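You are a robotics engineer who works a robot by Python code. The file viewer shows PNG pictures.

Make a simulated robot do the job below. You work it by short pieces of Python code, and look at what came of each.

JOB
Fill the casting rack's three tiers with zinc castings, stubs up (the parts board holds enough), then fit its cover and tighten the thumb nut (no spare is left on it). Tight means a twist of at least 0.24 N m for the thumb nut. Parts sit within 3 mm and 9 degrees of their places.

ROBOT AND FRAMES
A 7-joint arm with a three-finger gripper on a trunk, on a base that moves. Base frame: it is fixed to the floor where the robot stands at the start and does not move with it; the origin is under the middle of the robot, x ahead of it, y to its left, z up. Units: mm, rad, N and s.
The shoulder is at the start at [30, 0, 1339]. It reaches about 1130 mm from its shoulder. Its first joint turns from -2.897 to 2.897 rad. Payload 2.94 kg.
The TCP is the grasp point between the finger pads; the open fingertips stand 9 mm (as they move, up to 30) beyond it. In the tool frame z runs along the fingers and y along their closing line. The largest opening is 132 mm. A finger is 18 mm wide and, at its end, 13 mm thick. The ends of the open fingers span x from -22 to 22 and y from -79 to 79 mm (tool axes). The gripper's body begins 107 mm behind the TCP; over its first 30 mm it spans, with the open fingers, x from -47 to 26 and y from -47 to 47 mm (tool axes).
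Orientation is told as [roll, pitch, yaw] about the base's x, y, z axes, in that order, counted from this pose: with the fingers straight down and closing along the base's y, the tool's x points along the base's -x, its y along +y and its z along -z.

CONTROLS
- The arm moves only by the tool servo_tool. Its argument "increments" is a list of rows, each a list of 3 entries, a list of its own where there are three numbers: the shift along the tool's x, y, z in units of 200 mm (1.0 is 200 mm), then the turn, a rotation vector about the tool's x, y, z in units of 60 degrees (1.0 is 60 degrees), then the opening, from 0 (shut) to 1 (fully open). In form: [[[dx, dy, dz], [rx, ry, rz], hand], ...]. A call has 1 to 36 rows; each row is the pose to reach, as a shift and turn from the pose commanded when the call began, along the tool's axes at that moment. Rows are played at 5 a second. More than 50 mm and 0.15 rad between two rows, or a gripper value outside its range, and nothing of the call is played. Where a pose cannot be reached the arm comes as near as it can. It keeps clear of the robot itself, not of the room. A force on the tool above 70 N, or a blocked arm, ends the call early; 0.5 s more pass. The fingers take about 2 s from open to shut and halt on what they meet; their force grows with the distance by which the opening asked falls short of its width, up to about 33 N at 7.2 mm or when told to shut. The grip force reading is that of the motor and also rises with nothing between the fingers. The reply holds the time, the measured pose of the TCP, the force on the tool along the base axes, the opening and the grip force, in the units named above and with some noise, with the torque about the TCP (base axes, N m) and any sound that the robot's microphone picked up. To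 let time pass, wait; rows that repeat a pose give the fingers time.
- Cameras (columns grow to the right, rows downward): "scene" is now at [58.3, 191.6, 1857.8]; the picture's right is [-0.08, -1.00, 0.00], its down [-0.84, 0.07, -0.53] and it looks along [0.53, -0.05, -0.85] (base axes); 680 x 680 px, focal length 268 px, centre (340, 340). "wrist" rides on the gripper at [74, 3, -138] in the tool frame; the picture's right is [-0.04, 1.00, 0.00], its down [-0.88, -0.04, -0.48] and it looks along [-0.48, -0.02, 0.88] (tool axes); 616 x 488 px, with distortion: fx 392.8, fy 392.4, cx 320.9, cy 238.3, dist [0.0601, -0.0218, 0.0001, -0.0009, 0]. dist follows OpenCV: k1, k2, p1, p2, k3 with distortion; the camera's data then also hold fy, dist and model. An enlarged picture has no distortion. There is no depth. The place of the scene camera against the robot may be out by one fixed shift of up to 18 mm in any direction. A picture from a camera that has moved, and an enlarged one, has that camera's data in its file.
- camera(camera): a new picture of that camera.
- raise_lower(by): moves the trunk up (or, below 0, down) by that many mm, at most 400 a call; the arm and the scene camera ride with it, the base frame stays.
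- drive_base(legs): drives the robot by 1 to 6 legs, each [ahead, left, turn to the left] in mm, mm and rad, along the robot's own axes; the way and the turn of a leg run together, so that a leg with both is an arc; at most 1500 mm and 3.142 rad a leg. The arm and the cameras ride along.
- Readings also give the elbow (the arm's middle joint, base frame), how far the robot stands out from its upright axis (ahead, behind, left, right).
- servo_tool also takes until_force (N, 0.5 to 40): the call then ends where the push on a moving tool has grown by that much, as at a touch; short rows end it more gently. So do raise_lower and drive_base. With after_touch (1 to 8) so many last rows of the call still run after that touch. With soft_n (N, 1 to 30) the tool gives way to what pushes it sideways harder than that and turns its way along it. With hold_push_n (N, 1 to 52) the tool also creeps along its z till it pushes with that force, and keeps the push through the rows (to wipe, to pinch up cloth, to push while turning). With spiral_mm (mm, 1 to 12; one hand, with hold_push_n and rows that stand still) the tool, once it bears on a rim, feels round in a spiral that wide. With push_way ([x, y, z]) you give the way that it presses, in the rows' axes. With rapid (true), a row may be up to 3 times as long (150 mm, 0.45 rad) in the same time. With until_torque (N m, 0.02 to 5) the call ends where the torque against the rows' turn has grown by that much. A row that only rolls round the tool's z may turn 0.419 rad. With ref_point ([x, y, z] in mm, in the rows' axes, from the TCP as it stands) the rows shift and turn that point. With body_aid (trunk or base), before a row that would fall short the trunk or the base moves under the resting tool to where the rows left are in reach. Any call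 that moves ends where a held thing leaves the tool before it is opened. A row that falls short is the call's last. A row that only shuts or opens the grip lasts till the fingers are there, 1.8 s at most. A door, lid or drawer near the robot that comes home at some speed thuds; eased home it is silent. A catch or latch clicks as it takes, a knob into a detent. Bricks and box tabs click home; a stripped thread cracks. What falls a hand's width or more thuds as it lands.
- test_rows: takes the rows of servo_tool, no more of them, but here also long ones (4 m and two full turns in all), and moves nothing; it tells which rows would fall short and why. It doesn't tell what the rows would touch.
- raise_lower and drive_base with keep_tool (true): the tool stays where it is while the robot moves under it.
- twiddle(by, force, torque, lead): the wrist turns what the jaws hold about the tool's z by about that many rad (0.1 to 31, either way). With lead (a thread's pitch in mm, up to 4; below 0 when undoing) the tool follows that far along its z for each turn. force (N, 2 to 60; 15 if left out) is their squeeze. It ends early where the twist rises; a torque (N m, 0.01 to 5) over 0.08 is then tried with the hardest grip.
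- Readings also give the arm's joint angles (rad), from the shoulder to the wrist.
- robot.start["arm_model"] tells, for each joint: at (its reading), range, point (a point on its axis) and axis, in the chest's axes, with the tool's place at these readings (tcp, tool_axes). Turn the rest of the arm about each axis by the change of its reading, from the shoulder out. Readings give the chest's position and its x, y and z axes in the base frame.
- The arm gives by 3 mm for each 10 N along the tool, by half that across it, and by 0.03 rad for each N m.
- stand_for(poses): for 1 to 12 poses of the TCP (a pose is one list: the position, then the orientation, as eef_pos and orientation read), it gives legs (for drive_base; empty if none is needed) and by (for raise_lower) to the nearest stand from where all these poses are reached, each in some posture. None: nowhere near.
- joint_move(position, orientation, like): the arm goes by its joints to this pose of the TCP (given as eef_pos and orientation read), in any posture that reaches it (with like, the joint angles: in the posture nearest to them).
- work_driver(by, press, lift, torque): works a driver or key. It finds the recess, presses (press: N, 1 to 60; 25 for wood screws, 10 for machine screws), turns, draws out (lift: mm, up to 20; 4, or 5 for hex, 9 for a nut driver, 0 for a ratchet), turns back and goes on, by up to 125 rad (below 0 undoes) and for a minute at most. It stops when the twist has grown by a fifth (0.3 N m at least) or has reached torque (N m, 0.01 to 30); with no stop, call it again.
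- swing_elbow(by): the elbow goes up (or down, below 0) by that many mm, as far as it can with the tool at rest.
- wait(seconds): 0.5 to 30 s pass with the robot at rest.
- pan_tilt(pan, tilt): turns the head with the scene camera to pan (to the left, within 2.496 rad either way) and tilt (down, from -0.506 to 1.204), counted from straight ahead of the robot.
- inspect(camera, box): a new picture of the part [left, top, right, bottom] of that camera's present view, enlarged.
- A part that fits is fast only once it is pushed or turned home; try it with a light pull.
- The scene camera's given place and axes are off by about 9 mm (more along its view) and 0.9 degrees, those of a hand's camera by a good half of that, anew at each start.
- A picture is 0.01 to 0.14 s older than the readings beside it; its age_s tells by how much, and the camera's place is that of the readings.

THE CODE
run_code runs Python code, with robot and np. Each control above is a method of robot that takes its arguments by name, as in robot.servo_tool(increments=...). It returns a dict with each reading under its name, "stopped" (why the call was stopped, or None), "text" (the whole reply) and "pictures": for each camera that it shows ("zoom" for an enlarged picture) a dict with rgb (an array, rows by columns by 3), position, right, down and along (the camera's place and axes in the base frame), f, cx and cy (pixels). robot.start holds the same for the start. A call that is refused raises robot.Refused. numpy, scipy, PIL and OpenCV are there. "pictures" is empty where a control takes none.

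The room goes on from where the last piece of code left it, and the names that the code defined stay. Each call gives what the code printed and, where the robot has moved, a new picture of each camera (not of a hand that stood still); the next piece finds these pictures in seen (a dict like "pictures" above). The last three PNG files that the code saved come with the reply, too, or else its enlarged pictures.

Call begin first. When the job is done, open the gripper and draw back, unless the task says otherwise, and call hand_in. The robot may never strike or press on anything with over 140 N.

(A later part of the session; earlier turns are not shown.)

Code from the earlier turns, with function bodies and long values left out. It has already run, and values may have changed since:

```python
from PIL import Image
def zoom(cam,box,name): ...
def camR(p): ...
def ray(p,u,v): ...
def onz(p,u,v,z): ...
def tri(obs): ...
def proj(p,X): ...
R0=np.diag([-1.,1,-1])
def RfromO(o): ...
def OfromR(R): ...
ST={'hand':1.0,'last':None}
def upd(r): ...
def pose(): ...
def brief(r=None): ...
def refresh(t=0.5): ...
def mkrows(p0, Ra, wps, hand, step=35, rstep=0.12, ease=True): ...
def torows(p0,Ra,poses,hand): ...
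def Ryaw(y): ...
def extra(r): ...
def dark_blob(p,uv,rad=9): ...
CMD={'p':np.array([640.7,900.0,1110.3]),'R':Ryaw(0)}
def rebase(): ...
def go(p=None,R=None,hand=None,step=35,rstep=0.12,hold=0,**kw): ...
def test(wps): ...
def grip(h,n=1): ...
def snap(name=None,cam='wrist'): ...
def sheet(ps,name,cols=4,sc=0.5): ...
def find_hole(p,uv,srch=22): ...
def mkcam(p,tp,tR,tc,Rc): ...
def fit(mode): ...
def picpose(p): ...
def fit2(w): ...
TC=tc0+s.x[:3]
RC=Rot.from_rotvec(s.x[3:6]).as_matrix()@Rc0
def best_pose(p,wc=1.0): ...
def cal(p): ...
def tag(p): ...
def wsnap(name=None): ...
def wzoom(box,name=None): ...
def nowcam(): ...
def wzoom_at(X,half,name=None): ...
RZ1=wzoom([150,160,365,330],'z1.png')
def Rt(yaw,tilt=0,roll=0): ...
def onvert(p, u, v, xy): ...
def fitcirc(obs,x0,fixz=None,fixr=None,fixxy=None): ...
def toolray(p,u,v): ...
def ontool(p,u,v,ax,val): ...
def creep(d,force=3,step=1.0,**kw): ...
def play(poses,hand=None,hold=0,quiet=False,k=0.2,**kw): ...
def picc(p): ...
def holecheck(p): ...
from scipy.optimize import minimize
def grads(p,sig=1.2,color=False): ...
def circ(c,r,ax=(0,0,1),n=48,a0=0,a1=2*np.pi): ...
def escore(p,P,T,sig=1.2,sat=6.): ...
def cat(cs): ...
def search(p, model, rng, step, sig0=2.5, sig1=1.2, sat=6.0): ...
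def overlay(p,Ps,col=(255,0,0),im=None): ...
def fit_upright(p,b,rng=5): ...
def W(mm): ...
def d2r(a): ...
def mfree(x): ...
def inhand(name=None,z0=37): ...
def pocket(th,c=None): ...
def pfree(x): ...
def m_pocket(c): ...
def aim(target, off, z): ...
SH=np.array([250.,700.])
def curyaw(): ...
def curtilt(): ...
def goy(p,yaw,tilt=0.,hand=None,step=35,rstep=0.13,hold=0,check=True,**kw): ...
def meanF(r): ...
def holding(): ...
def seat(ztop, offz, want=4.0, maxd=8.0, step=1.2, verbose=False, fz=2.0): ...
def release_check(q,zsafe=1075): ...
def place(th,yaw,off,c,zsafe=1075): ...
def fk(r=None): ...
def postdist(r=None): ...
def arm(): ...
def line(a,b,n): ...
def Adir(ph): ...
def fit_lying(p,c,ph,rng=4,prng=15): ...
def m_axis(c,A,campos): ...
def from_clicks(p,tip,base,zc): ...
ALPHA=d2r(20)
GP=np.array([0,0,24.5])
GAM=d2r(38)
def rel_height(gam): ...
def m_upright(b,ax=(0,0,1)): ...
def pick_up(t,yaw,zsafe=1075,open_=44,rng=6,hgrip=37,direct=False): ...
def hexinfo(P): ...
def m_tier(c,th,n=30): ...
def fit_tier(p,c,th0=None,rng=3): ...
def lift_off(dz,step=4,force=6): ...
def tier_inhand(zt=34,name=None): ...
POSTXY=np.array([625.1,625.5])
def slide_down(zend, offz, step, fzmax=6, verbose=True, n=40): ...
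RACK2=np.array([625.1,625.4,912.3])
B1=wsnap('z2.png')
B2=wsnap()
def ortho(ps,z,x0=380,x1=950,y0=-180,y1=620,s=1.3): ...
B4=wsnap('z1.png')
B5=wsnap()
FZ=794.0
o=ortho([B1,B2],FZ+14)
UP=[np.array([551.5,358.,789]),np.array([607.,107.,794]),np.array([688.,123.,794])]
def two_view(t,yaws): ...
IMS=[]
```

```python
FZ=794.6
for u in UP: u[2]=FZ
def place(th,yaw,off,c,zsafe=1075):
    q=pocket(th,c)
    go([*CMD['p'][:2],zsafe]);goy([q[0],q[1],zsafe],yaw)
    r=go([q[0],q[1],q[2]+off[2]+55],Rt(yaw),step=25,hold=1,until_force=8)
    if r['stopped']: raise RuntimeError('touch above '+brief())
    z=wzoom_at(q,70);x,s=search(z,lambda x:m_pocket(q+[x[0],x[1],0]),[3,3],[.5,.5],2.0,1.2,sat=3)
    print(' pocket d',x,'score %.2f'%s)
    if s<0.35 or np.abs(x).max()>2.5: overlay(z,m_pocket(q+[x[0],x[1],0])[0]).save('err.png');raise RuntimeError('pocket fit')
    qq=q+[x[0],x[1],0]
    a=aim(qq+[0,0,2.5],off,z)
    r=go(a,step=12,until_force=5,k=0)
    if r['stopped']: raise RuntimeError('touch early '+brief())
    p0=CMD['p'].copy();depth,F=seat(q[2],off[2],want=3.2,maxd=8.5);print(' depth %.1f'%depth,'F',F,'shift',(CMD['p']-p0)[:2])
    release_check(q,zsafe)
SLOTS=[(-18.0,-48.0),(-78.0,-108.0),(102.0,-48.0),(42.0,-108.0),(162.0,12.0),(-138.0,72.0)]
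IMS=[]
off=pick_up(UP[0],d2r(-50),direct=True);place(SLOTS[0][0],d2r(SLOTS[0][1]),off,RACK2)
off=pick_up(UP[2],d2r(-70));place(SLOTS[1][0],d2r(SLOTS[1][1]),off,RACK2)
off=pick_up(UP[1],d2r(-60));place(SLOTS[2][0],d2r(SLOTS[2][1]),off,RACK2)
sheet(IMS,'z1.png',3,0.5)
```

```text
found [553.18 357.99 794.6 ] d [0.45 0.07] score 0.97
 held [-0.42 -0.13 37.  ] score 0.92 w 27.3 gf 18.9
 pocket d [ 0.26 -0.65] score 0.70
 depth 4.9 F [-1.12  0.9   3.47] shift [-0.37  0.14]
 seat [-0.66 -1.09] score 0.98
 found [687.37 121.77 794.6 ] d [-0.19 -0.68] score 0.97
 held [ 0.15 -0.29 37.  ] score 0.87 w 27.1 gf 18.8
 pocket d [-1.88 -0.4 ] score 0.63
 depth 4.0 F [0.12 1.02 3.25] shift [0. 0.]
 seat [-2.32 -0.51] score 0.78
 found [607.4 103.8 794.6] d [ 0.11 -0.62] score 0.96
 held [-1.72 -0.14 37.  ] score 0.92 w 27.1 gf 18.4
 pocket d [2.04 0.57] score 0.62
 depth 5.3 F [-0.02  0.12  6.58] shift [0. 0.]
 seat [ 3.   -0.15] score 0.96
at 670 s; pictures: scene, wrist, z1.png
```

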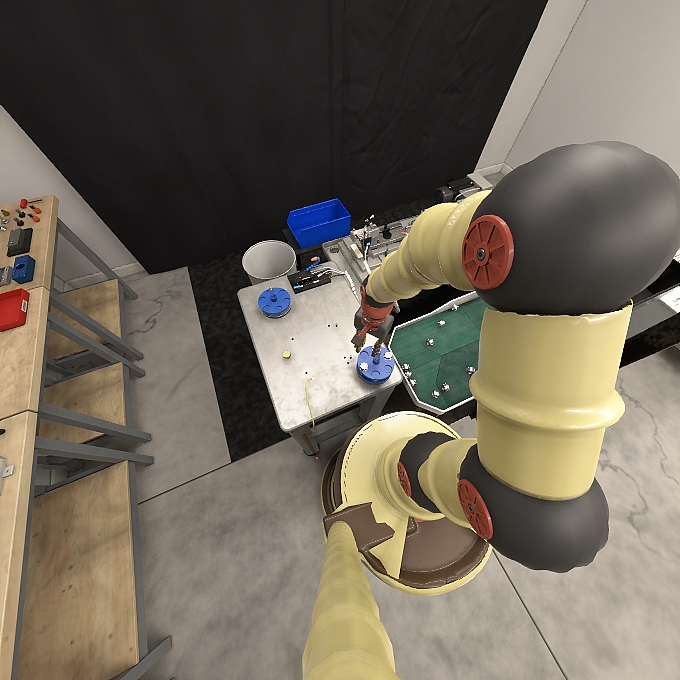

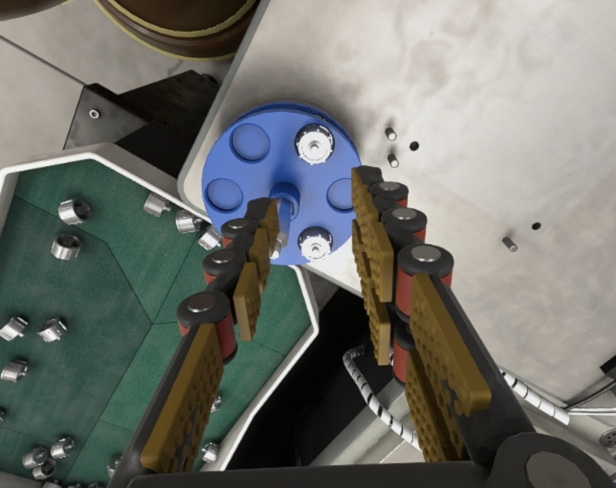

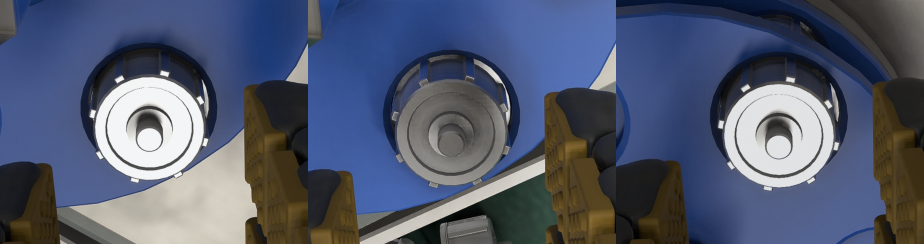

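```python
def tier_look(c,name=None):
    goy([640,650,1085+max(0,c[2]-912.3)*0.5],d2r(-70),-0.25,hand=W(100),hold=1)
    z=wzoom_at(c,115,name);cc,th,s=fit_tier(z,c,41);print(' tier',cc,'angle %.2f'%th,'score %.2f'%s)
    return z,cc,th
z,cc,TH2=tier_look(RACK2,'z1.png')
LY={1:(474.6,423,-120),2:(486,374,-87),3:(687,344,-85),4:(759,253,62),5:(524.6,244.6,-30),6:(484.6,217,-12),7:(514.6,146,-10),8:(525,27,-27),9:(632,25,50),10:(721,31.5,115)}
def lying_hover(i,opt,open_=42,zsafe=1075,rng=5,prng=16):
    if holding(): raise RuntimeError('hand is not empty')
    x,y,ph=LY[i];ph=d2r(ph);c=np.array([x,y,FZ+13.7])
    b=np.arctan2(y-SH[1],x-SH[0])
    for it in range(2):
        yaw=ph if opt==1 else ph+np.pi; yaw=(yaw-b+np.pi)%(2*np.pi)-np.pi+b
        tilt=-ALPHA if opt==1 else ALPHA;R=Rt(yaw,tilt);h=c-R@(GP+[0,0,45])
        if it==0:
            if CMD['p'][1]>480:
                if CMD['p'][2]<zsafe-3: go([*CMD['p'][:2],zsafe])
                goy([640,330,zsafe],curyaw(),0,hand=W(open_))
            goy([0.5*(h[0]+660),0.5*(h[1]+260),960],yaw,tilt,hand=W(open_))
            goy([h[0],h[1],930],yaw,tilt)
        goy(h,yaw,tilt,hold=1,step=25)
        z=wzoom_at(c,75);c1,ph1,s,im=fit_lying(z,c,ph,rng if it==0 else 2,prng if it==0 else 4)
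        print(' lying',i,c1,'ph %.1f'%np.degrees(ph1),'d',(c1-c)[:2],'dph %.1f'%np.degrees(ph1-ph),'score %.2f'%s)
        done=abs(ph1-ph)<d2r(2.5) and np.linalg.norm(c1-c)<4
        c,ph=c1,ph1
        if done: break
    LY[i]=(c[0],c[1],np.degrees(ph));arm()
    ST['ly']=(c,ph,opt,z,s);return im
im=lying_hover(3,1);Image.fromarray(im).save('z2.png')
```

```text
tier [624.33 625.46 912.3 ] angle 39.38 score 0.97
 lying 3 [687.39 344.96 808.3 ] ph -74.8 d [0.39 0.96] dph 10.2 score 0.74
 lying 3 [686.33 345.11 808.3 ] ph -74.7 d [-1.06  0.15] dph 0.1 score 0.61
 q [0.789, 0.812, 0.553, 1.187, 0.218, 0.902, 0.353] elbow [525.9, 427.1, 1448.7] chest z 1288.8 post dist 299
at 681 s; pictures: scene, wrist, z1.png, z2.png
```

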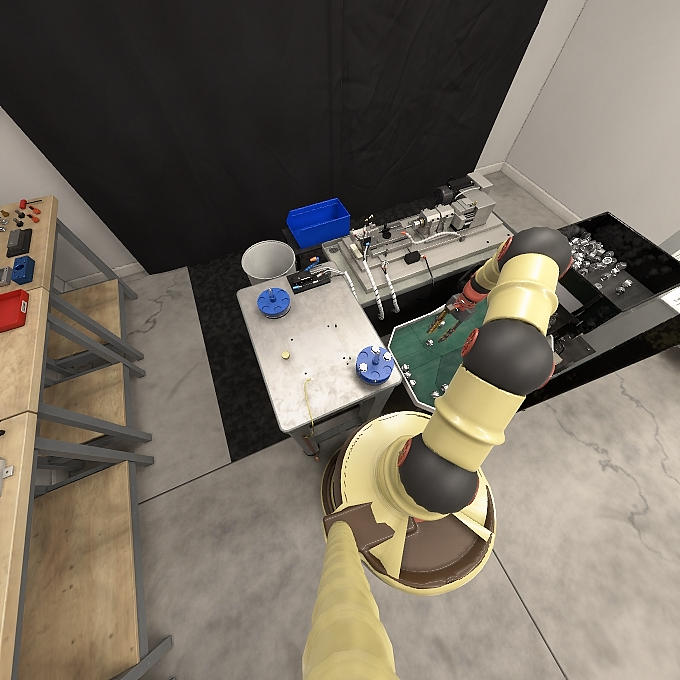

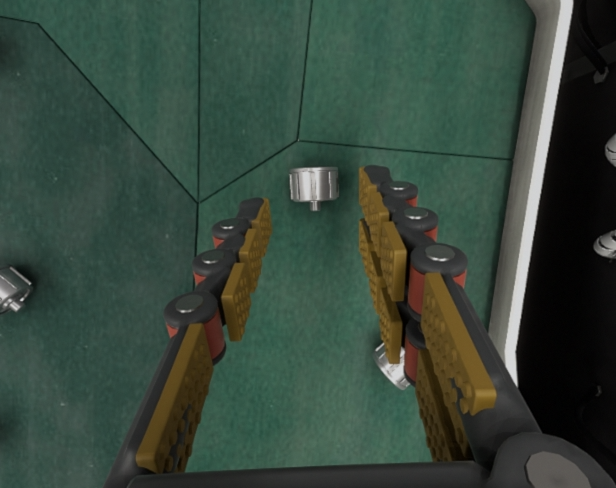

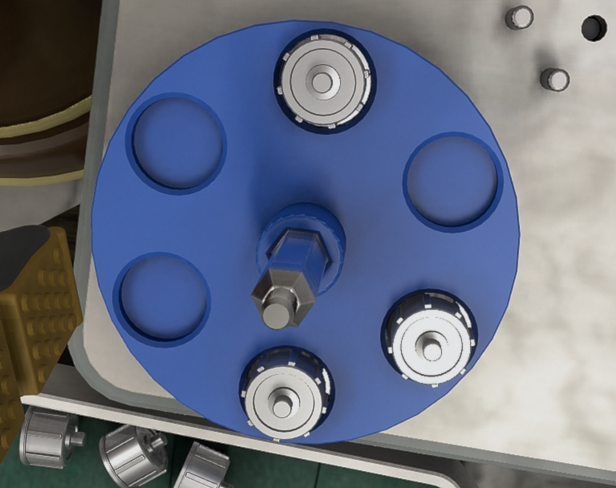

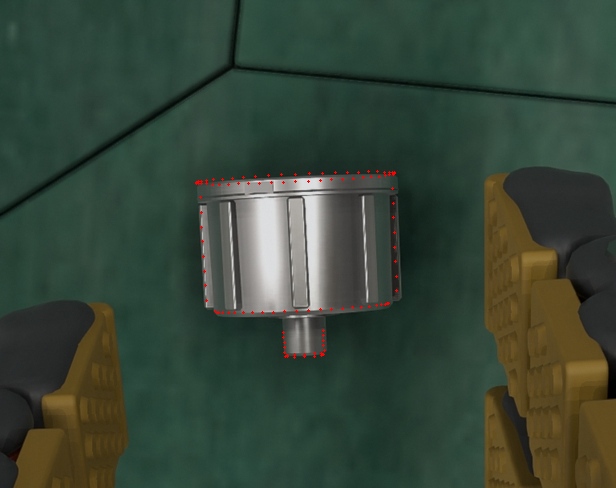

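```python
def lying_grab():
    c,ph,opt,z,s=ST['ly']
    if s<0.42: raise RuntimeError('poor fit')
    a=aim(c,GP,z);R=CMD['R']
    go(a-R[:,2]*30,k=0);r=go(a-R[:,2]*3,step=10,until_force=5,k=0)
    if r['stopped']: raise RuntimeError('touch on the way down '+brief())
    r=play([(a-R[:,2]*1.5,R),(a,R)],hold=3,k=0);F=meanF(r)
    if F[2]>0.8: r=play([(CMD['p']+[0,0,F[2]/3+0.3],R)],hold=1,k=0)
    r=grip(W(21),3);print(' grab F0',F,'F',meanF(r),'w',r['grip_width'],'gf',r['gripper_force'])
    if not 25<r['grip_width']<29: raise RuntimeError('width '+brief())
    r=go(CMD['p']+[0,0,45],step=10,hold=1)
    z=wzoom([255,165,375,260]);qc=mkcam(z,np.zeros(3),CMD['R'],TC,RC);cg=CMD['R']@GP
    c1,ph1,s,im=fit_lying(qc,cg,ph,3,8);print(' held d',(c1-cg)[:2],'dph %.1f'%np.degrees(ph1-ph),'score %.2f'%s,'w',r['grip_width'])
    IMS.append(im)
    if not 25<r['grip_width']<29 or np.linalg.norm(c1-cg)>3.5 or abs(ph1-ph)>d2r(7) or s<0.35: Image.fromarray(im).save('err.png');raise RuntimeError('bad hold')
def stand_up(spot,yaw=None):
    c,ph,opt,z,s=ST['ly'];spot=np.array(spot,float)
    b=np.arctan2(spot[1]-SH[1],spot[0]-SH[0]);yaw=b if yaw is None else yaw
    tilt=GAM if opt==1 else -GAM
    go([*CMD['p'][:2],930])
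    goy([spot[0],spot[1],spot[2]+140],yaw,0)
    R=Rt(yaw,tilt);a=spot+[0,0,rel_height(GAM)]-R@GP
    goy(a+[0,0,30],yaw,tilt,hold=1)
    r=go(a+[0,0,3],step=10,until_force=5,k=0)
    if r['stopped']: raise RuntimeError('touch early '+brief())
    r=creep([0,0,-7],2.5,0.6,k=0,quiet=True);print(' release dz %.1f'%(r['eef_pos'][2]-a[2]),bool(r['stopped']))
    if not r['stopped']: raise RuntimeError('no floor '+brief())
    go(CMD['p']+[0,0,0.6],k=0)
    grip(W(42),4)
    go(CMD['p']-CMD['R'][:,2]*40+[0,0,20],step=15)
    t=spot-8.5*Adir(yaw)*np.sign(tilt)
    return t,yaw
SPOT=np.array([665.,235.,FZ])
IMS=[]
lying_grab();t,yw=stand_up(SPOT)
goy([t[0],t[1],FZ+37+50],yw,0,hold=1)
z=wzoom_at(t+[0,0,15],60);b,s,im=fit_upright(z,t,8);print(b-t,s);IMS.append(im);sheet(IMS,'z1.png',2,0.6)
```

```text
grab F0 [0.07 0.07 0.23] F [-0.05  0.09 -0.12] w 27.0 gf 25.0
 held d [-0.51  0.15] dph 0.2 score 0.55 w 27.0
 release dz -0.2 True
[ 0.73 -0.77  0.  ] 0.9763649098255127
at 702 s; pictures: scene, wrist, z1.png
```

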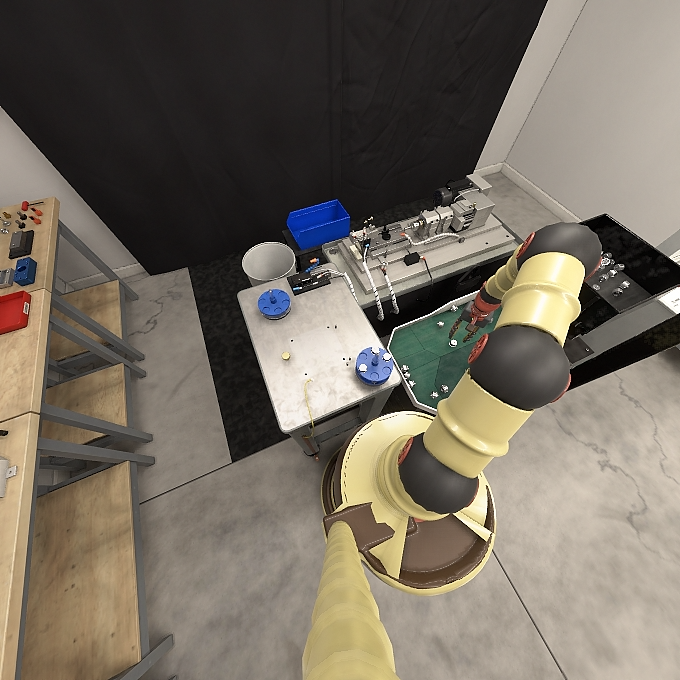

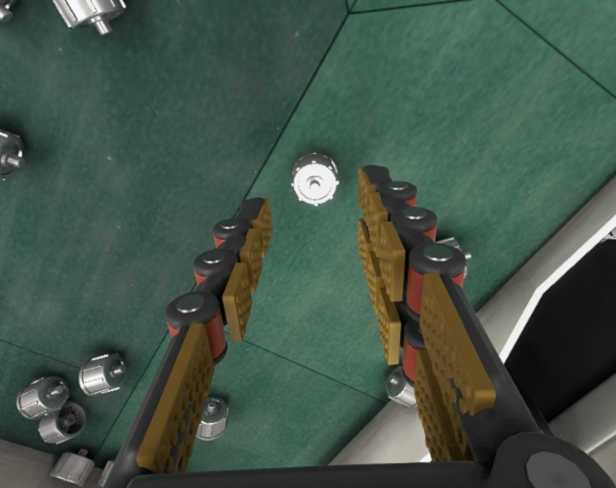

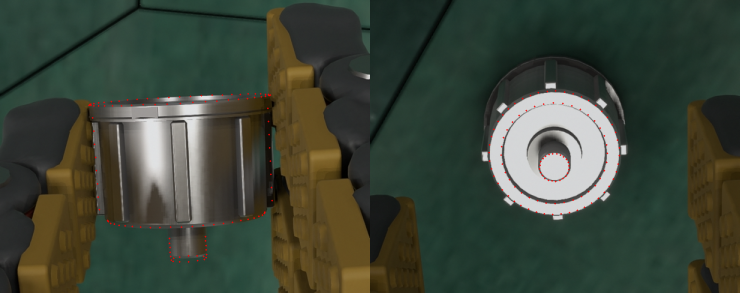

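```python
TIER={'c':RACK2,'d':TH2-42.0}
def place_slot(k,off,zsafe=1075):
    th,yw=SLOTS[k];c=TIER['c'];th=th+TIER['d'];yaw=d2r(yw+TIER['d']);q=pocket(th,c)
    go([*CMD['p'][:2],zsafe]);goy([q[0],q[1],zsafe],yaw)
    r=go([q[0],q[1],q[2]+off[2]+55],Rt(yaw),step=25,hold=1,until_force=8)
    if r['stopped']: raise RuntimeError('touch above '+brief())
    z=wzoom_at(q,70);x,s=search(z,lambda x:m_pocket(q+[x[0],x[1],0]),[4,4],[.5,.5],2.0,1.2,sat=3)
    tang=np.array([-np.sin(d2r(th)),np.cos(d2r(th))]);TIER['d']+=np.degrees(x@tang/50)
    print(' pocket d',x,'score %.2f'%s,'tier turn %.1f'%TIER['d'])
    if s<0.45 or np.abs(x).max()>4: overlay(z,m_pocket(q+[x[0],x[1],0])[0]).save('err.png');raise RuntimeError('pocket fit')
    qq=q+[x[0],x[1],0]
    a=aim(qq+[0,0,2.5],off,z)
    r=go(a,step=12,until_force=5,k=0)
    if r['stopped']: raise RuntimeError('touch early '+brief())
    p0=CMD['p'].copy();depth,F=seat(q[2],off[2],want=3.2,maxd=8.5);print(' depth %.1f'%depth,'F',F,'shift',(CMD['p']-p0)[:2])
    release_check(qq,zsafe)
def finish(k):
    lying_grab();t,yw=stand_up(SPOT)
    goy([t[0],t[1],FZ+37+60],yw,0)
    off=pick_up(t,yw,direct=True,rng=8);place_slot(k,off)
IMS=[]
off=pick_up(b,yw,direct=True);place_slot(3,off)
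im=lying_hover(4,1);IMS.append(im);sheet(IMS,'z1.png',2,0.6)
```

```text
found [659.98 240.89 794.6 ] d [-0.08  0.31] score 0.96
 held [ 0.28 -0.22 37.  ] score 0.93 w 27.1 gf 18.3
 pocket d [-0.87 -0.37] score 0.63 tier turn -2.3
 depth 4.4 F [0.19 0.26 3.27] shift [0.21 0.41]
 seat [0.87 0.27] score 0.76
 lying 4 [759.48 252.13 808.3 ] ph 57.7 d [ 0.48 -0.87] dph -4.3 score 0.67
 lying 4 [759.29 252.13 808.3 ] ph 57.5 d [-0.19  0.  ] dph -0.2 score 0.67
 q [0.555, 0.848, 0.541, 1.15, -0.571, 0.681, -1.103] elbow [587.3, 491.3, 1448.2] chest z 1298.5 post dist 392
at 745 s; pictures: scene, wrist, z1.png
```

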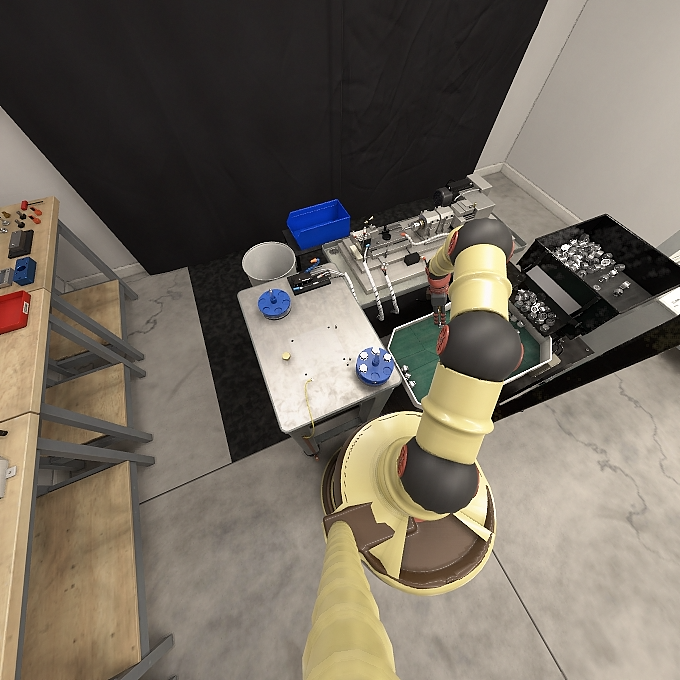

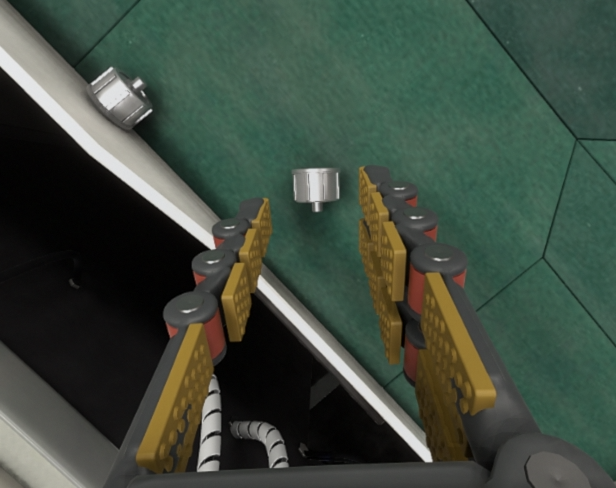

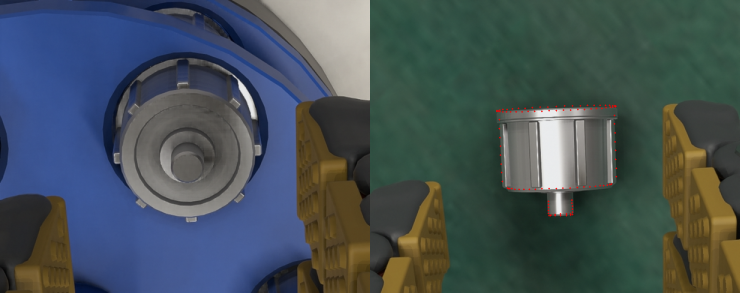

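```python
IMS=[]
finish(4)
im=lying_hover(2,1,open_=40);IMS.append(im);sheet(IMS,'z1.png',3,0.5)
```

```text
grab F0 [0.29 0.12 0.09] F [ 0.1   0.04 -0.14] w 27.2 gf 24.8
 held d [-0.58 -0.34] dph -0.6 score 0.52 w 27.2
 release dz -0.4 True
 found [660.59 239.85 794.6 ] d [ 1.24 -1.49] score 0.96
 held [-0.27 -0.2  37.  ] score 0.93 w 26.6 gf 19.1
 pocket d [0.18 0.73] score 0.63 tier turn -3.2
 depth 5.2 F [-0.01 -0.9   3.11] shift [0. 0.]
 seat [ 0.65 -0.12] score 0.93
 lying 2 [486.72 374.85 808.3 ] ph -81.9 d [0.72 0.85] dph 5.1 score 0.75
 lying 2 [486.9  375.46 808.3 ] ph -82.6 d [0.18 0.61] dph -0.7 score 0.73
 q [1.054, 0.565, 0.716, 1.571, 0.215, 0.627, 0.182] elbow [421.0, 403.2, 1510.8] chest z 1298.9 post dist 173
at 809 s; pictures: scene, wrist, z1.png
```

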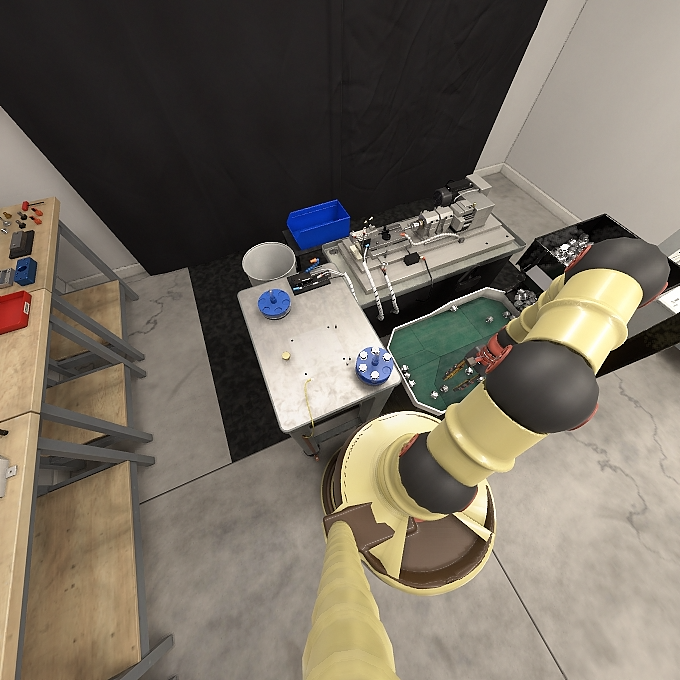

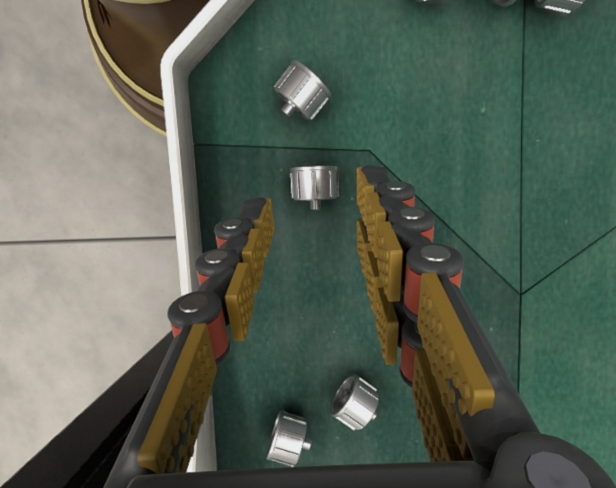

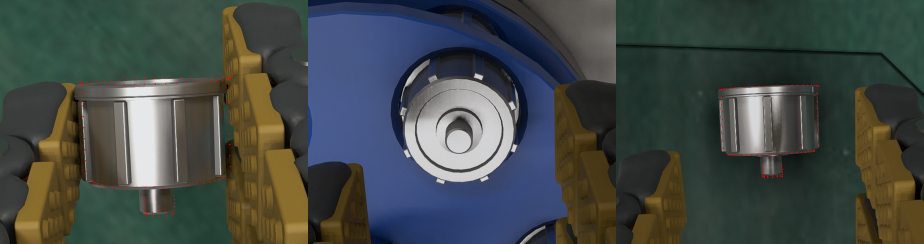

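```python
IMS=[]
finish(5)
z,cc,th=tier_look(RACK2,'z1.png')
for k in range(6):
    q=pocket(th+60*k,cc);bb,s,im=fit_upright(z,q-[0,0,5.0],3);print(k,(bb-q)[:2],round(s,2))
```

```text
grab F0 [0.07 0.11 0.07] F [ 0.27 -0.02  0.01] w 27.7 gf 25.1
 held d [ 0.06 -0.34] dph 0.6 score 0.54 w 27.7
 release dz -1.4 True
 found [659.65 240.2  794.6 ] d [ 0.31 -1.14] score 0.93
 held [ 0.41 -0.18 37.  ] score 0.89 w 27.0 gf 18.0
 pocket d [0.43 1.17] score 0.65 tier turn -3.9
 depth 4.6 F [-0.23  0.75  2.98] shift [-0.33 -0.36]
 seat [0.51 0.13] score 0.98
 tier [623.73 625.63 912.3 ] angle 38.29 score 0.97
0 [0.18 0.08] 0.97
1 [0.03 0.4 ] 0.97
2 [0.07 0.28] 0.9
3 [0.4  0.81] 0.85
4 [0.14 0.73] 0.87
5 [0.26 0.37] 0.87
at 866 s; pictures: scene, wrist, z1.png
```

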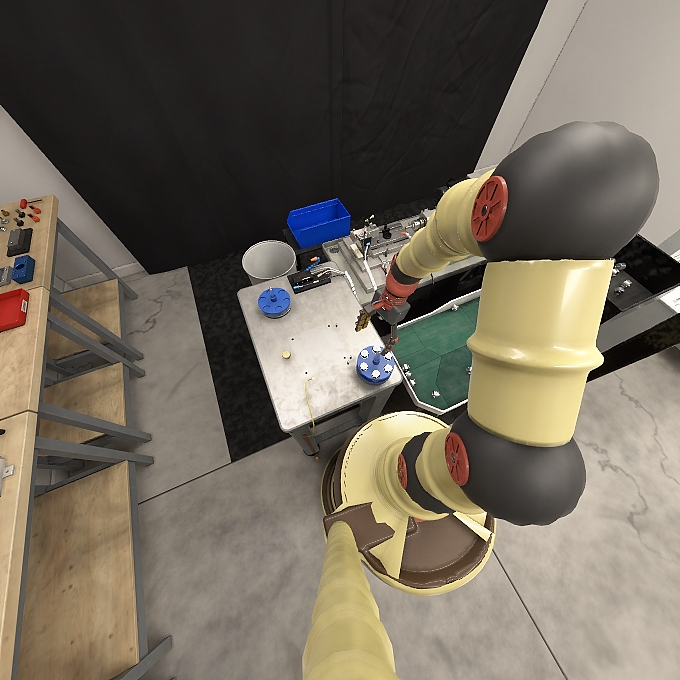

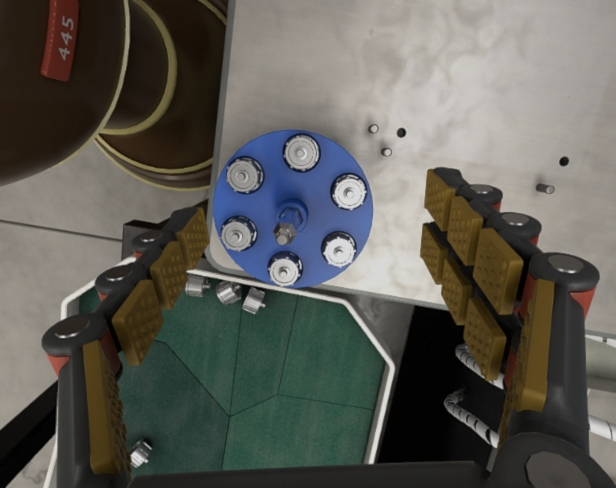

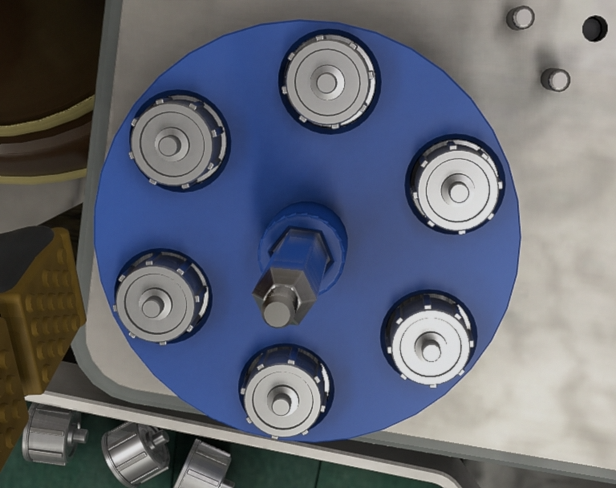

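```python
HZ=wzoom_at([625,625.4,995],28,'z2.png')
def recentre(c,cur,target=42.0,hubtop=25.0):
    yaw=d2r(cur-60)
    goy([POSTXY[0],POSTXY[1],1075],yaw,0,hand=W(38))
    r=goy([POSTXY[0],POSTXY[1],c[2]+hubtop+30+15],yaw,0,hold=1,step=20,until_force=5);assert not r['stopped']
    z=wzoom_at(c,150);cc,th,s=fit_tier(z,c,cur,2);print(' tier',cc,th,s)
    a=aim(cc,np.array([0,0,45.5]),z)
    r=go(a,step=8,until_force=5,k=0);assert not r['stopped']
    r=grip(W(21),4);F=meanF(r);print(brief(),F)
    for i in range(3):
        if np.linalg.norm(F[:2])<1.2: break
        r=play([(CMD['p']+np.r_[F[:2]/7,0],CMD['R'])],hold=3,k=0);F=meanF(r)
    x3,x6=tier_inhand(45.5)
    d=d2r(target-th);y0=curyaw()
    r=play([(CMD['p'],Rt(y0+d*t)) for t in np.linspace(0.125,1,8)],hold=3,k=0);print(brief(),meanF(r))
    grip(W(38),3)
    r=go([*CMD['p'][:2],1075],step=20,until_force=8);assert not r['stopped']
recentre(RACK2,38.3)
z,cc,th=tier_look(RACK2,'z1.png')
```

```text
tier [626.13 624.84 912.3 ] 38.540869284035175 0.5890586457616191
t875.2 p[625.1, 625.4, 956.9] o[0.002, 0.0, -0.373] F[-2.1, 1.3, -0.1] T[0.07, 0.01, -0.03] w25.3 gf15.8 stop=None [-0.83  0.2   0.25]
 in hand 3dof [-0.25 -0.1   0.03] 0.59  6dof [-0.32 -0.04  0.15  0.44  0.25 -0.75] 0.62
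t877.5 p[625.5, 625.5, 957.0] o[-0.001, 0.004, -0.32] F[-2.1, 1.8, -0.4] T[0.06, 0.01, 0.01] w25.3 gf15.7 stop=None [-2.23  0.88  0.28]
 tier [625.25 625.06 912.3 ] angle 41.56 score 0.96
at 886 s; pictures: scene, wrist, z2.png, z1.png
```

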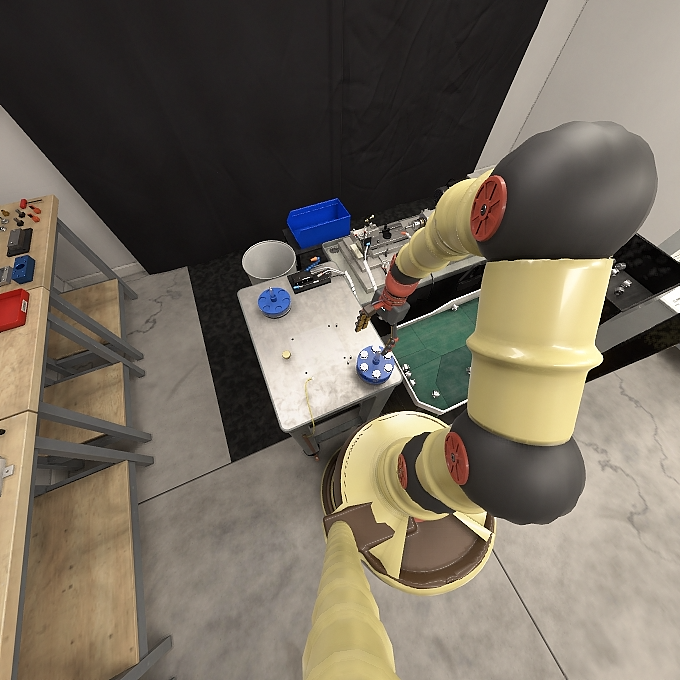

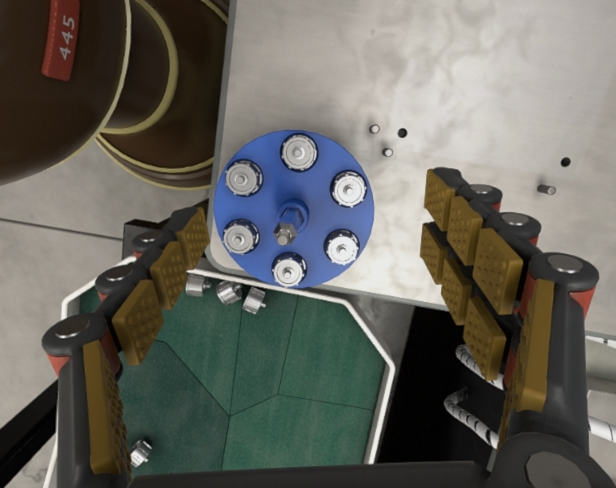

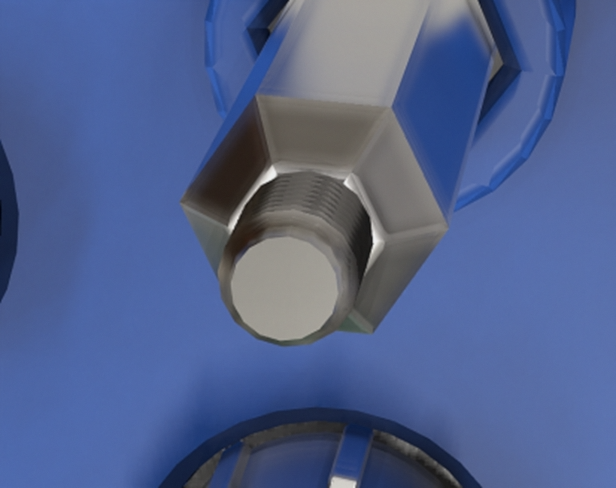

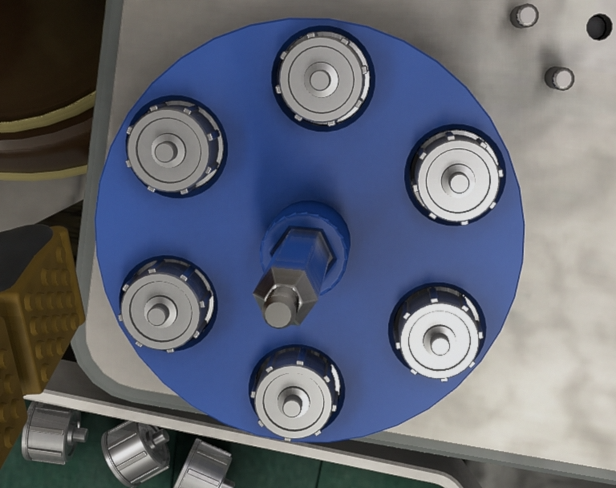

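```python
print('post',hexinfo([onz(HZ,u,v,991) for u,v in [(181,204),(257,96),(391,106),(448,227),(372,333)]]))
goy([900,920,1075],0.1,0);goy([1000,930,1040],0.1,-0.3,hand=W(100),hold=1)
S3=np.array([1021.3,932.6,894.3])
z=wzoom_at(S3+[0,0,10],125,'z2.png');c3,th3,s=fit_tier(z,S3);print(c3,th3,s)
assert s>0.7
th3=(th3+30)%60-30;yaw=d2r(th3)
goy([c3[0],c3[1],1025],yaw,0,hand=W(42),hold=1)
r=go([c3[0],c3[1],975],step=12,until_force=5,hold=1);assert not r['stopped']
z=wzoom_at(c3,150);cc,tt,s=fit_tier(z,c3,th3);print(cc,tt,s)
a=aim(cc,np.array([0,0,34.5]),z)
r=go(a,step=10,until_force=5,k=0);print(brief());assert not r['stopped']
r=grip(W(19),4);print(brief(),meanF(r))
lift_off(12,1.5);r=refresh(1);print(meanF(r))
lift_off(110,5);print(brief())
x3,x6=tier_inhand(34.5,'z1.png')
```

```text
post (array([623.92, 625.85]), 'AF 13.78', 'flat normal 41.9', np.float64(0.11246015226369277))
[1021.17  932.68  894.3 ] 10.414385538298546 0.9468287402768508
[1021.88  932.22  894.3 ] 10.590104542123237 0.6191059490443667
t900.1 p[1023.9, 933.3, 928.8] o[0.001, 0.003, 0.181] F[0.0, 0.3, -0.2] T[0.02, -0.01, -0.01] w41.6 gf0.2 stop=None
t901.7 p[1022.8, 932.6, 929.0] o[0.006, 0.002, 0.18] F[-0.3, 0.3, 0.4] T[0.01, -0.01, 0.02] w25.3 gf25.0 stop=None [-0.04 -0.01  0.05]
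[-0.03 -0.06 -1.87]
t909.5 p[1022.6, 934.1, 1051.1] o[0.006, 0.002, 0.18] F[0.1, 0.4, -1.2] T[-0.05, 0.01, 0.03] w25.3 gf24.8 stop=None
 in hand 3dof [-0.71  0.17  0.4 ] 0.53  6dof [-0.12  0.09  0.45 -1.62  0.08 -0.22] 0.66
at 909 s; pictures: scene, wrist, z2.png, z1.png
```

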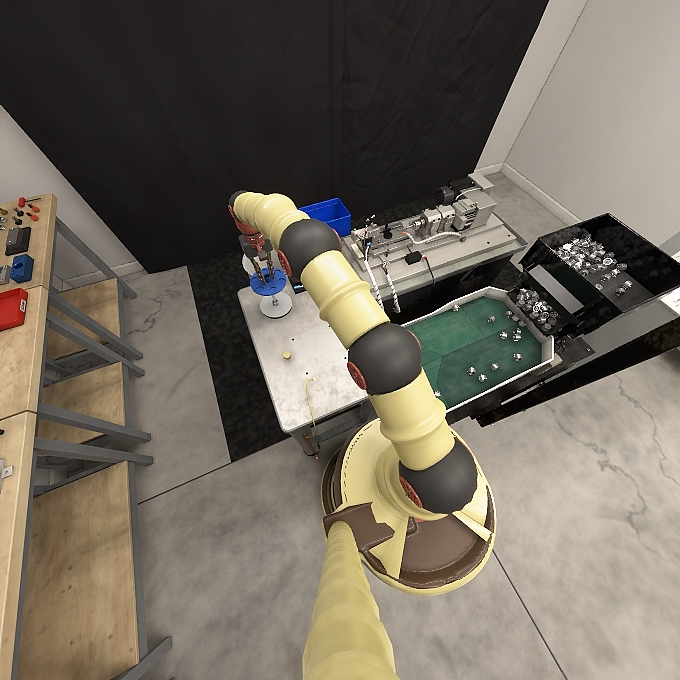

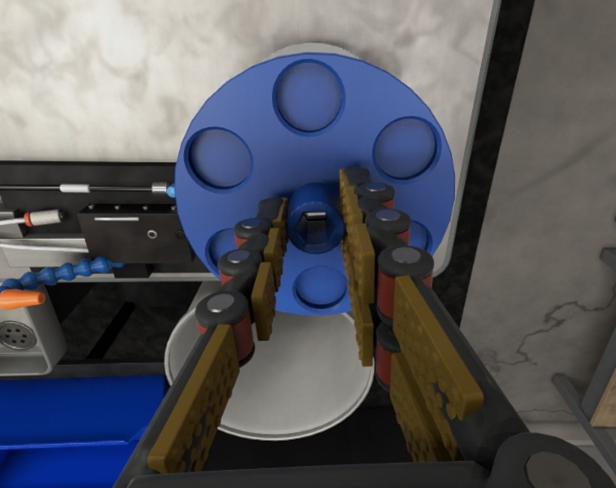

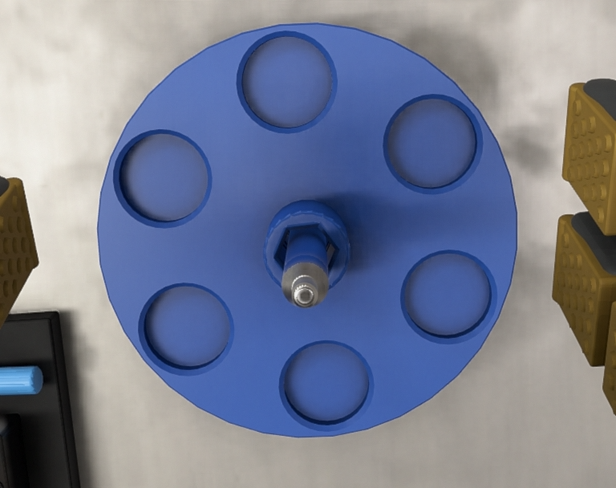

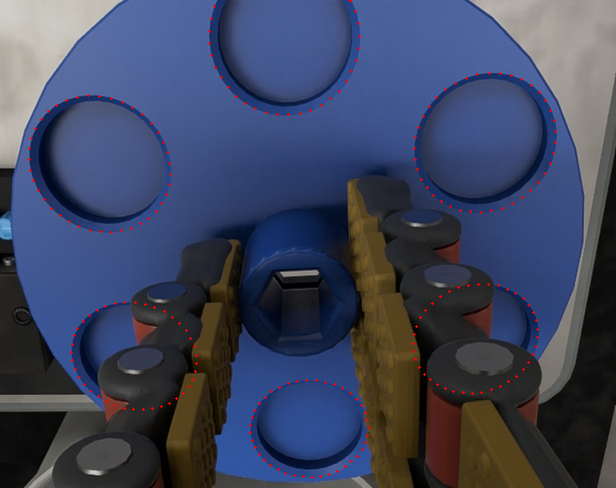

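```python
def land(offz,zmin,step=1.0,fz=2.0):
    for i in range(14):
        r=play([(CMD['p']+[0,0,-step],CMD['R'])],hold=4,k=0);F=meanF(r);print('  land zb %.1f (cmd %.1f)'%(r['eef_pos'][2]-offz,CMD['p'][2]-offz),F)
        if F[2]>fz: return r['eef_pos'][2]-offz
        if CMD['p'][2]-offz<zmin: break
    raise RuntimeError('no landing')
toff=R0.T@np.array([x6[0],x6[1],-34.5+x6[3]]);print(toff);BZ=toff[2]+8
yaw=d2r(-18.0-x6[2])
go([*CMD['p'][:2],1080]);goy([POSTXY[0],POSTXY[1],1080],yaw,0,step=30)
R=Rt(yaw);tp=np.r_[POSTXY-(R@toff)[:2],1013+BZ]
r=go(tp,R,step=10,hold=2);print(brief())
z=wsnap();a=aim(np.r_[POSTXY,1013+8],toff,z);print(a-CMD['p'])
go(a,k=0)
ok=slide_down(997,BZ,5);assert ok
ok=slide_down(983,BZ,2.5);assert ok
ok=slide_down(970,BZ,3.5);assert ok
ok=slide_down(941,BZ,7);assert ok
zb=land(BZ,932);print(zb)
assert 935<zb<940
go(CMD['p']+[0,0,1.0],k=0)
grip(W(42),3)
r=go([*CMD['p'][:2],1085],step=20,until_force=8);assert not r['stopped']
RACK3=np.array([625.1,625.4,945.3])
z,cc,th=tier_look(RACK3,'z1.png');TIER={'c':RACK3,'d':th-42}
```

```text
[ 0.12  0.09 36.12]
t916.7 p[625.4, 625.0, 1056.9] o[0.0, -0.003, -0.322] F[-0.2, -0.1, -1.6] T[-0.02, -0.01, 0.01] w25.3 gf25.2 stop=None
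[-0.27  0.28  0.17]
  zb 1007.6 (cmd 1008.1) [624.96 625.59] [ 0.09  0.14 -1.33] [0.01, 0.0, -0.03]
  zb 1002.2 (cmd 1003.1) [624.96 625.59] [ 0.19  0.17 -1.75] [-0.01, -0.01, -0.03]
  zb 998.9 (cmd 998.1) [624.96 625.59] [ 0.12 -0.09 -1.58] [-0.01, 0.0, 0.0]
  zb 996.9 (cmd 997.0) [624.96 625.59] [-0.12 -0.2  -1.17] [0.0, 0.0, -0.02]
  zb 993.7 (cmd 994.5) [624.96 625.59] [-0.1  -0.02 -1.31] [-0.01, 0.0, -0.02]
  zb 991.7 (cmd 992.0) [624.96 625.59] [ 0.42 -0.03 -1.76] [-0.05, 0.01, 0.02]
  zb 988.7 (cmd 989.5) [624.96 625.59] [-0.14 -0.08 -1.21] [0.01, 0.03, 0.03]
  zb 986.8 (cmd 987.0) [624.96 625.59] [ 0.3  -0.06 -1.52] [-0.04, -0.07, -0.02]
  zb 984.4 (cmd 984.5) [624.96 625.59] [ 1.27  0.48 -0.88] [0.02, -0.05, 0.0]
  zb 982.7 (cmd 983.0) [625.27 625.7 ] [ 0.63 -0.02 -1.58] [0.02, -0.04, 0.05]
  zb 979.0 (cmd 979.5) [625.49 625.79] [-0.56  0.46 -1.47] [-0.04, 0.0, 0.03]
  zb 976.1 (cmd 976.0) [625.49 625.79] [ 0.01  0.08 -1.72] [0.01, -0.02, -0.02]
  zb 972.1 (cmd 972.5) [625.49 625.79] [ 0.09 -0.41 -1.86] [-0.02, -0.01, 0.02]
  zb 969.9 (cmd 970.0) [625.49 625.79] [ 0.19  0.11 -1.63] [-0.03, -0.01, 0.0]
  zb 963.2 (cmd 963.0) [625.49 625.79] [ 0.15 -0.97 -1.77] [-0.03, 0.03, 0.02]
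  zb 956.9 (cmd 956.0) [625.53 625.53] [ 0.37 -2.03 -1.82] [-0.03, 0.01, -0.04]
  zb 948.6 (cmd 949.0) [625.61 625.09] [-0.21 -1.98 -0.61] [-0.04, 0.02, -0.02]
  zb 942.8 (cmd 942.0) [625.56 624.66] [-0.38  0.1  -1.67] [-0.02, 0.06, -0.01]
  zb 941.0 (cmd 941.0) [625.56 624.66] [-0.24 -0.23 -1.46] [-0.03, 0.0, 0.0]
  land zb 940.9 (cmd 940.0) [ 0.2  -0.03 -1.33]
  land zb 939.6 (cmd 939.0) [-0.23  0.06 -1.14]
  land zb 939.5 (cmd 938.0) [-1.31  0.89  1.17]
  land zb 939.5 (cmd 937.0) [-1.33  1.16  3.98]
939.4774483736154
 tier [624.93 625.42 945.3 ] angle 41.84 score 0.98
at 960 s; pictures: scene, wrist, z1.png
```

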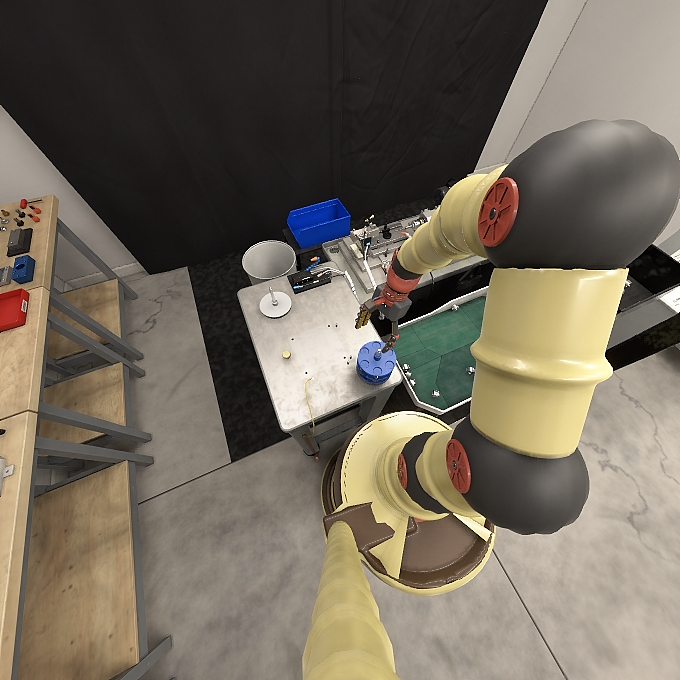

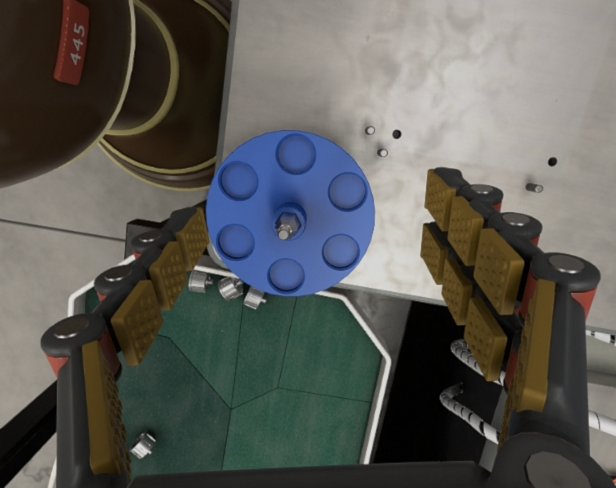

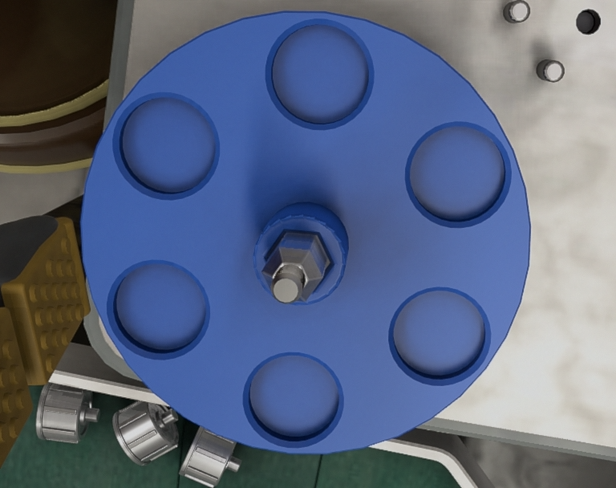

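```python
def fit_tier4(p,c,th):
    x0=np.array([0,0,0,0.]);o=minimize(lambda x:-escore(p,*m_tier(c+x[:3],th+x[3],40),1.0,3),x0,method='Nelder-Mead',options=dict(initial_simplex=x0+np.vstack([np.zeros(4),np.diag([.4,.4,1,.4])])))
    return c+o.x[:3],th+o.x[3],-o.fun
print(fit_tier4(z,cc,th));print('tier1',fit_tier4(RZ1,np.array([625.1,624.9,879]),41.8))
RACK3[2]=946.2
IMS=[]
im=lying_hover(1,1,open_=38);Image.fromarray(im).save('z1.png')
V=wsnap()
def finger_pts(tp,R,w):
    out=[]
    for sg,hx in ((1,22),(-1,9)):
        for x in np.linspace(-hx,hx,9):
            for y,zz in ((w/2,29.5),(w/2+13,29.5),(w/2+20,3)): out.append(tp+R@np.array([x,sg*y,zz]))
    return np.array(out)
c,ph,opt,zz,s=ST['ly'];P=finger_pts(c-CMD['R']@GP,CMD['R'],38)
im=overlay(V,P);im.resize((924,732),Image.BICUBIC).save('z2.png')
```

```text
(array([625.01, 625.61, 946.66]), np.float64(41.828133662336775), np.float64(0.9913448041959929))
tier1 (array([625.11, 624.61, 878.5 ]), np.float64(41.86104247330585), np.float64(0.9244735857678354))
 lying 1 [474.43 424.17 808.3 ] ph -124.7 d [-0.17  1.17] dph -4.7 score 0.73
 lying 1 [475.52 423.71 808.3 ] ph -124.6 d [ 1.09 -0.46] dph 0.0 score 0.71
 q [1.171, 0.33, 0.942, 1.717, 0.724, 0.45, 0.298] elbow [366.5, 427.2, 1529.4] chest z 1290.2 post dist 164
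at 969 s; pictures: scene, wrist, z1.png, z2.png
```

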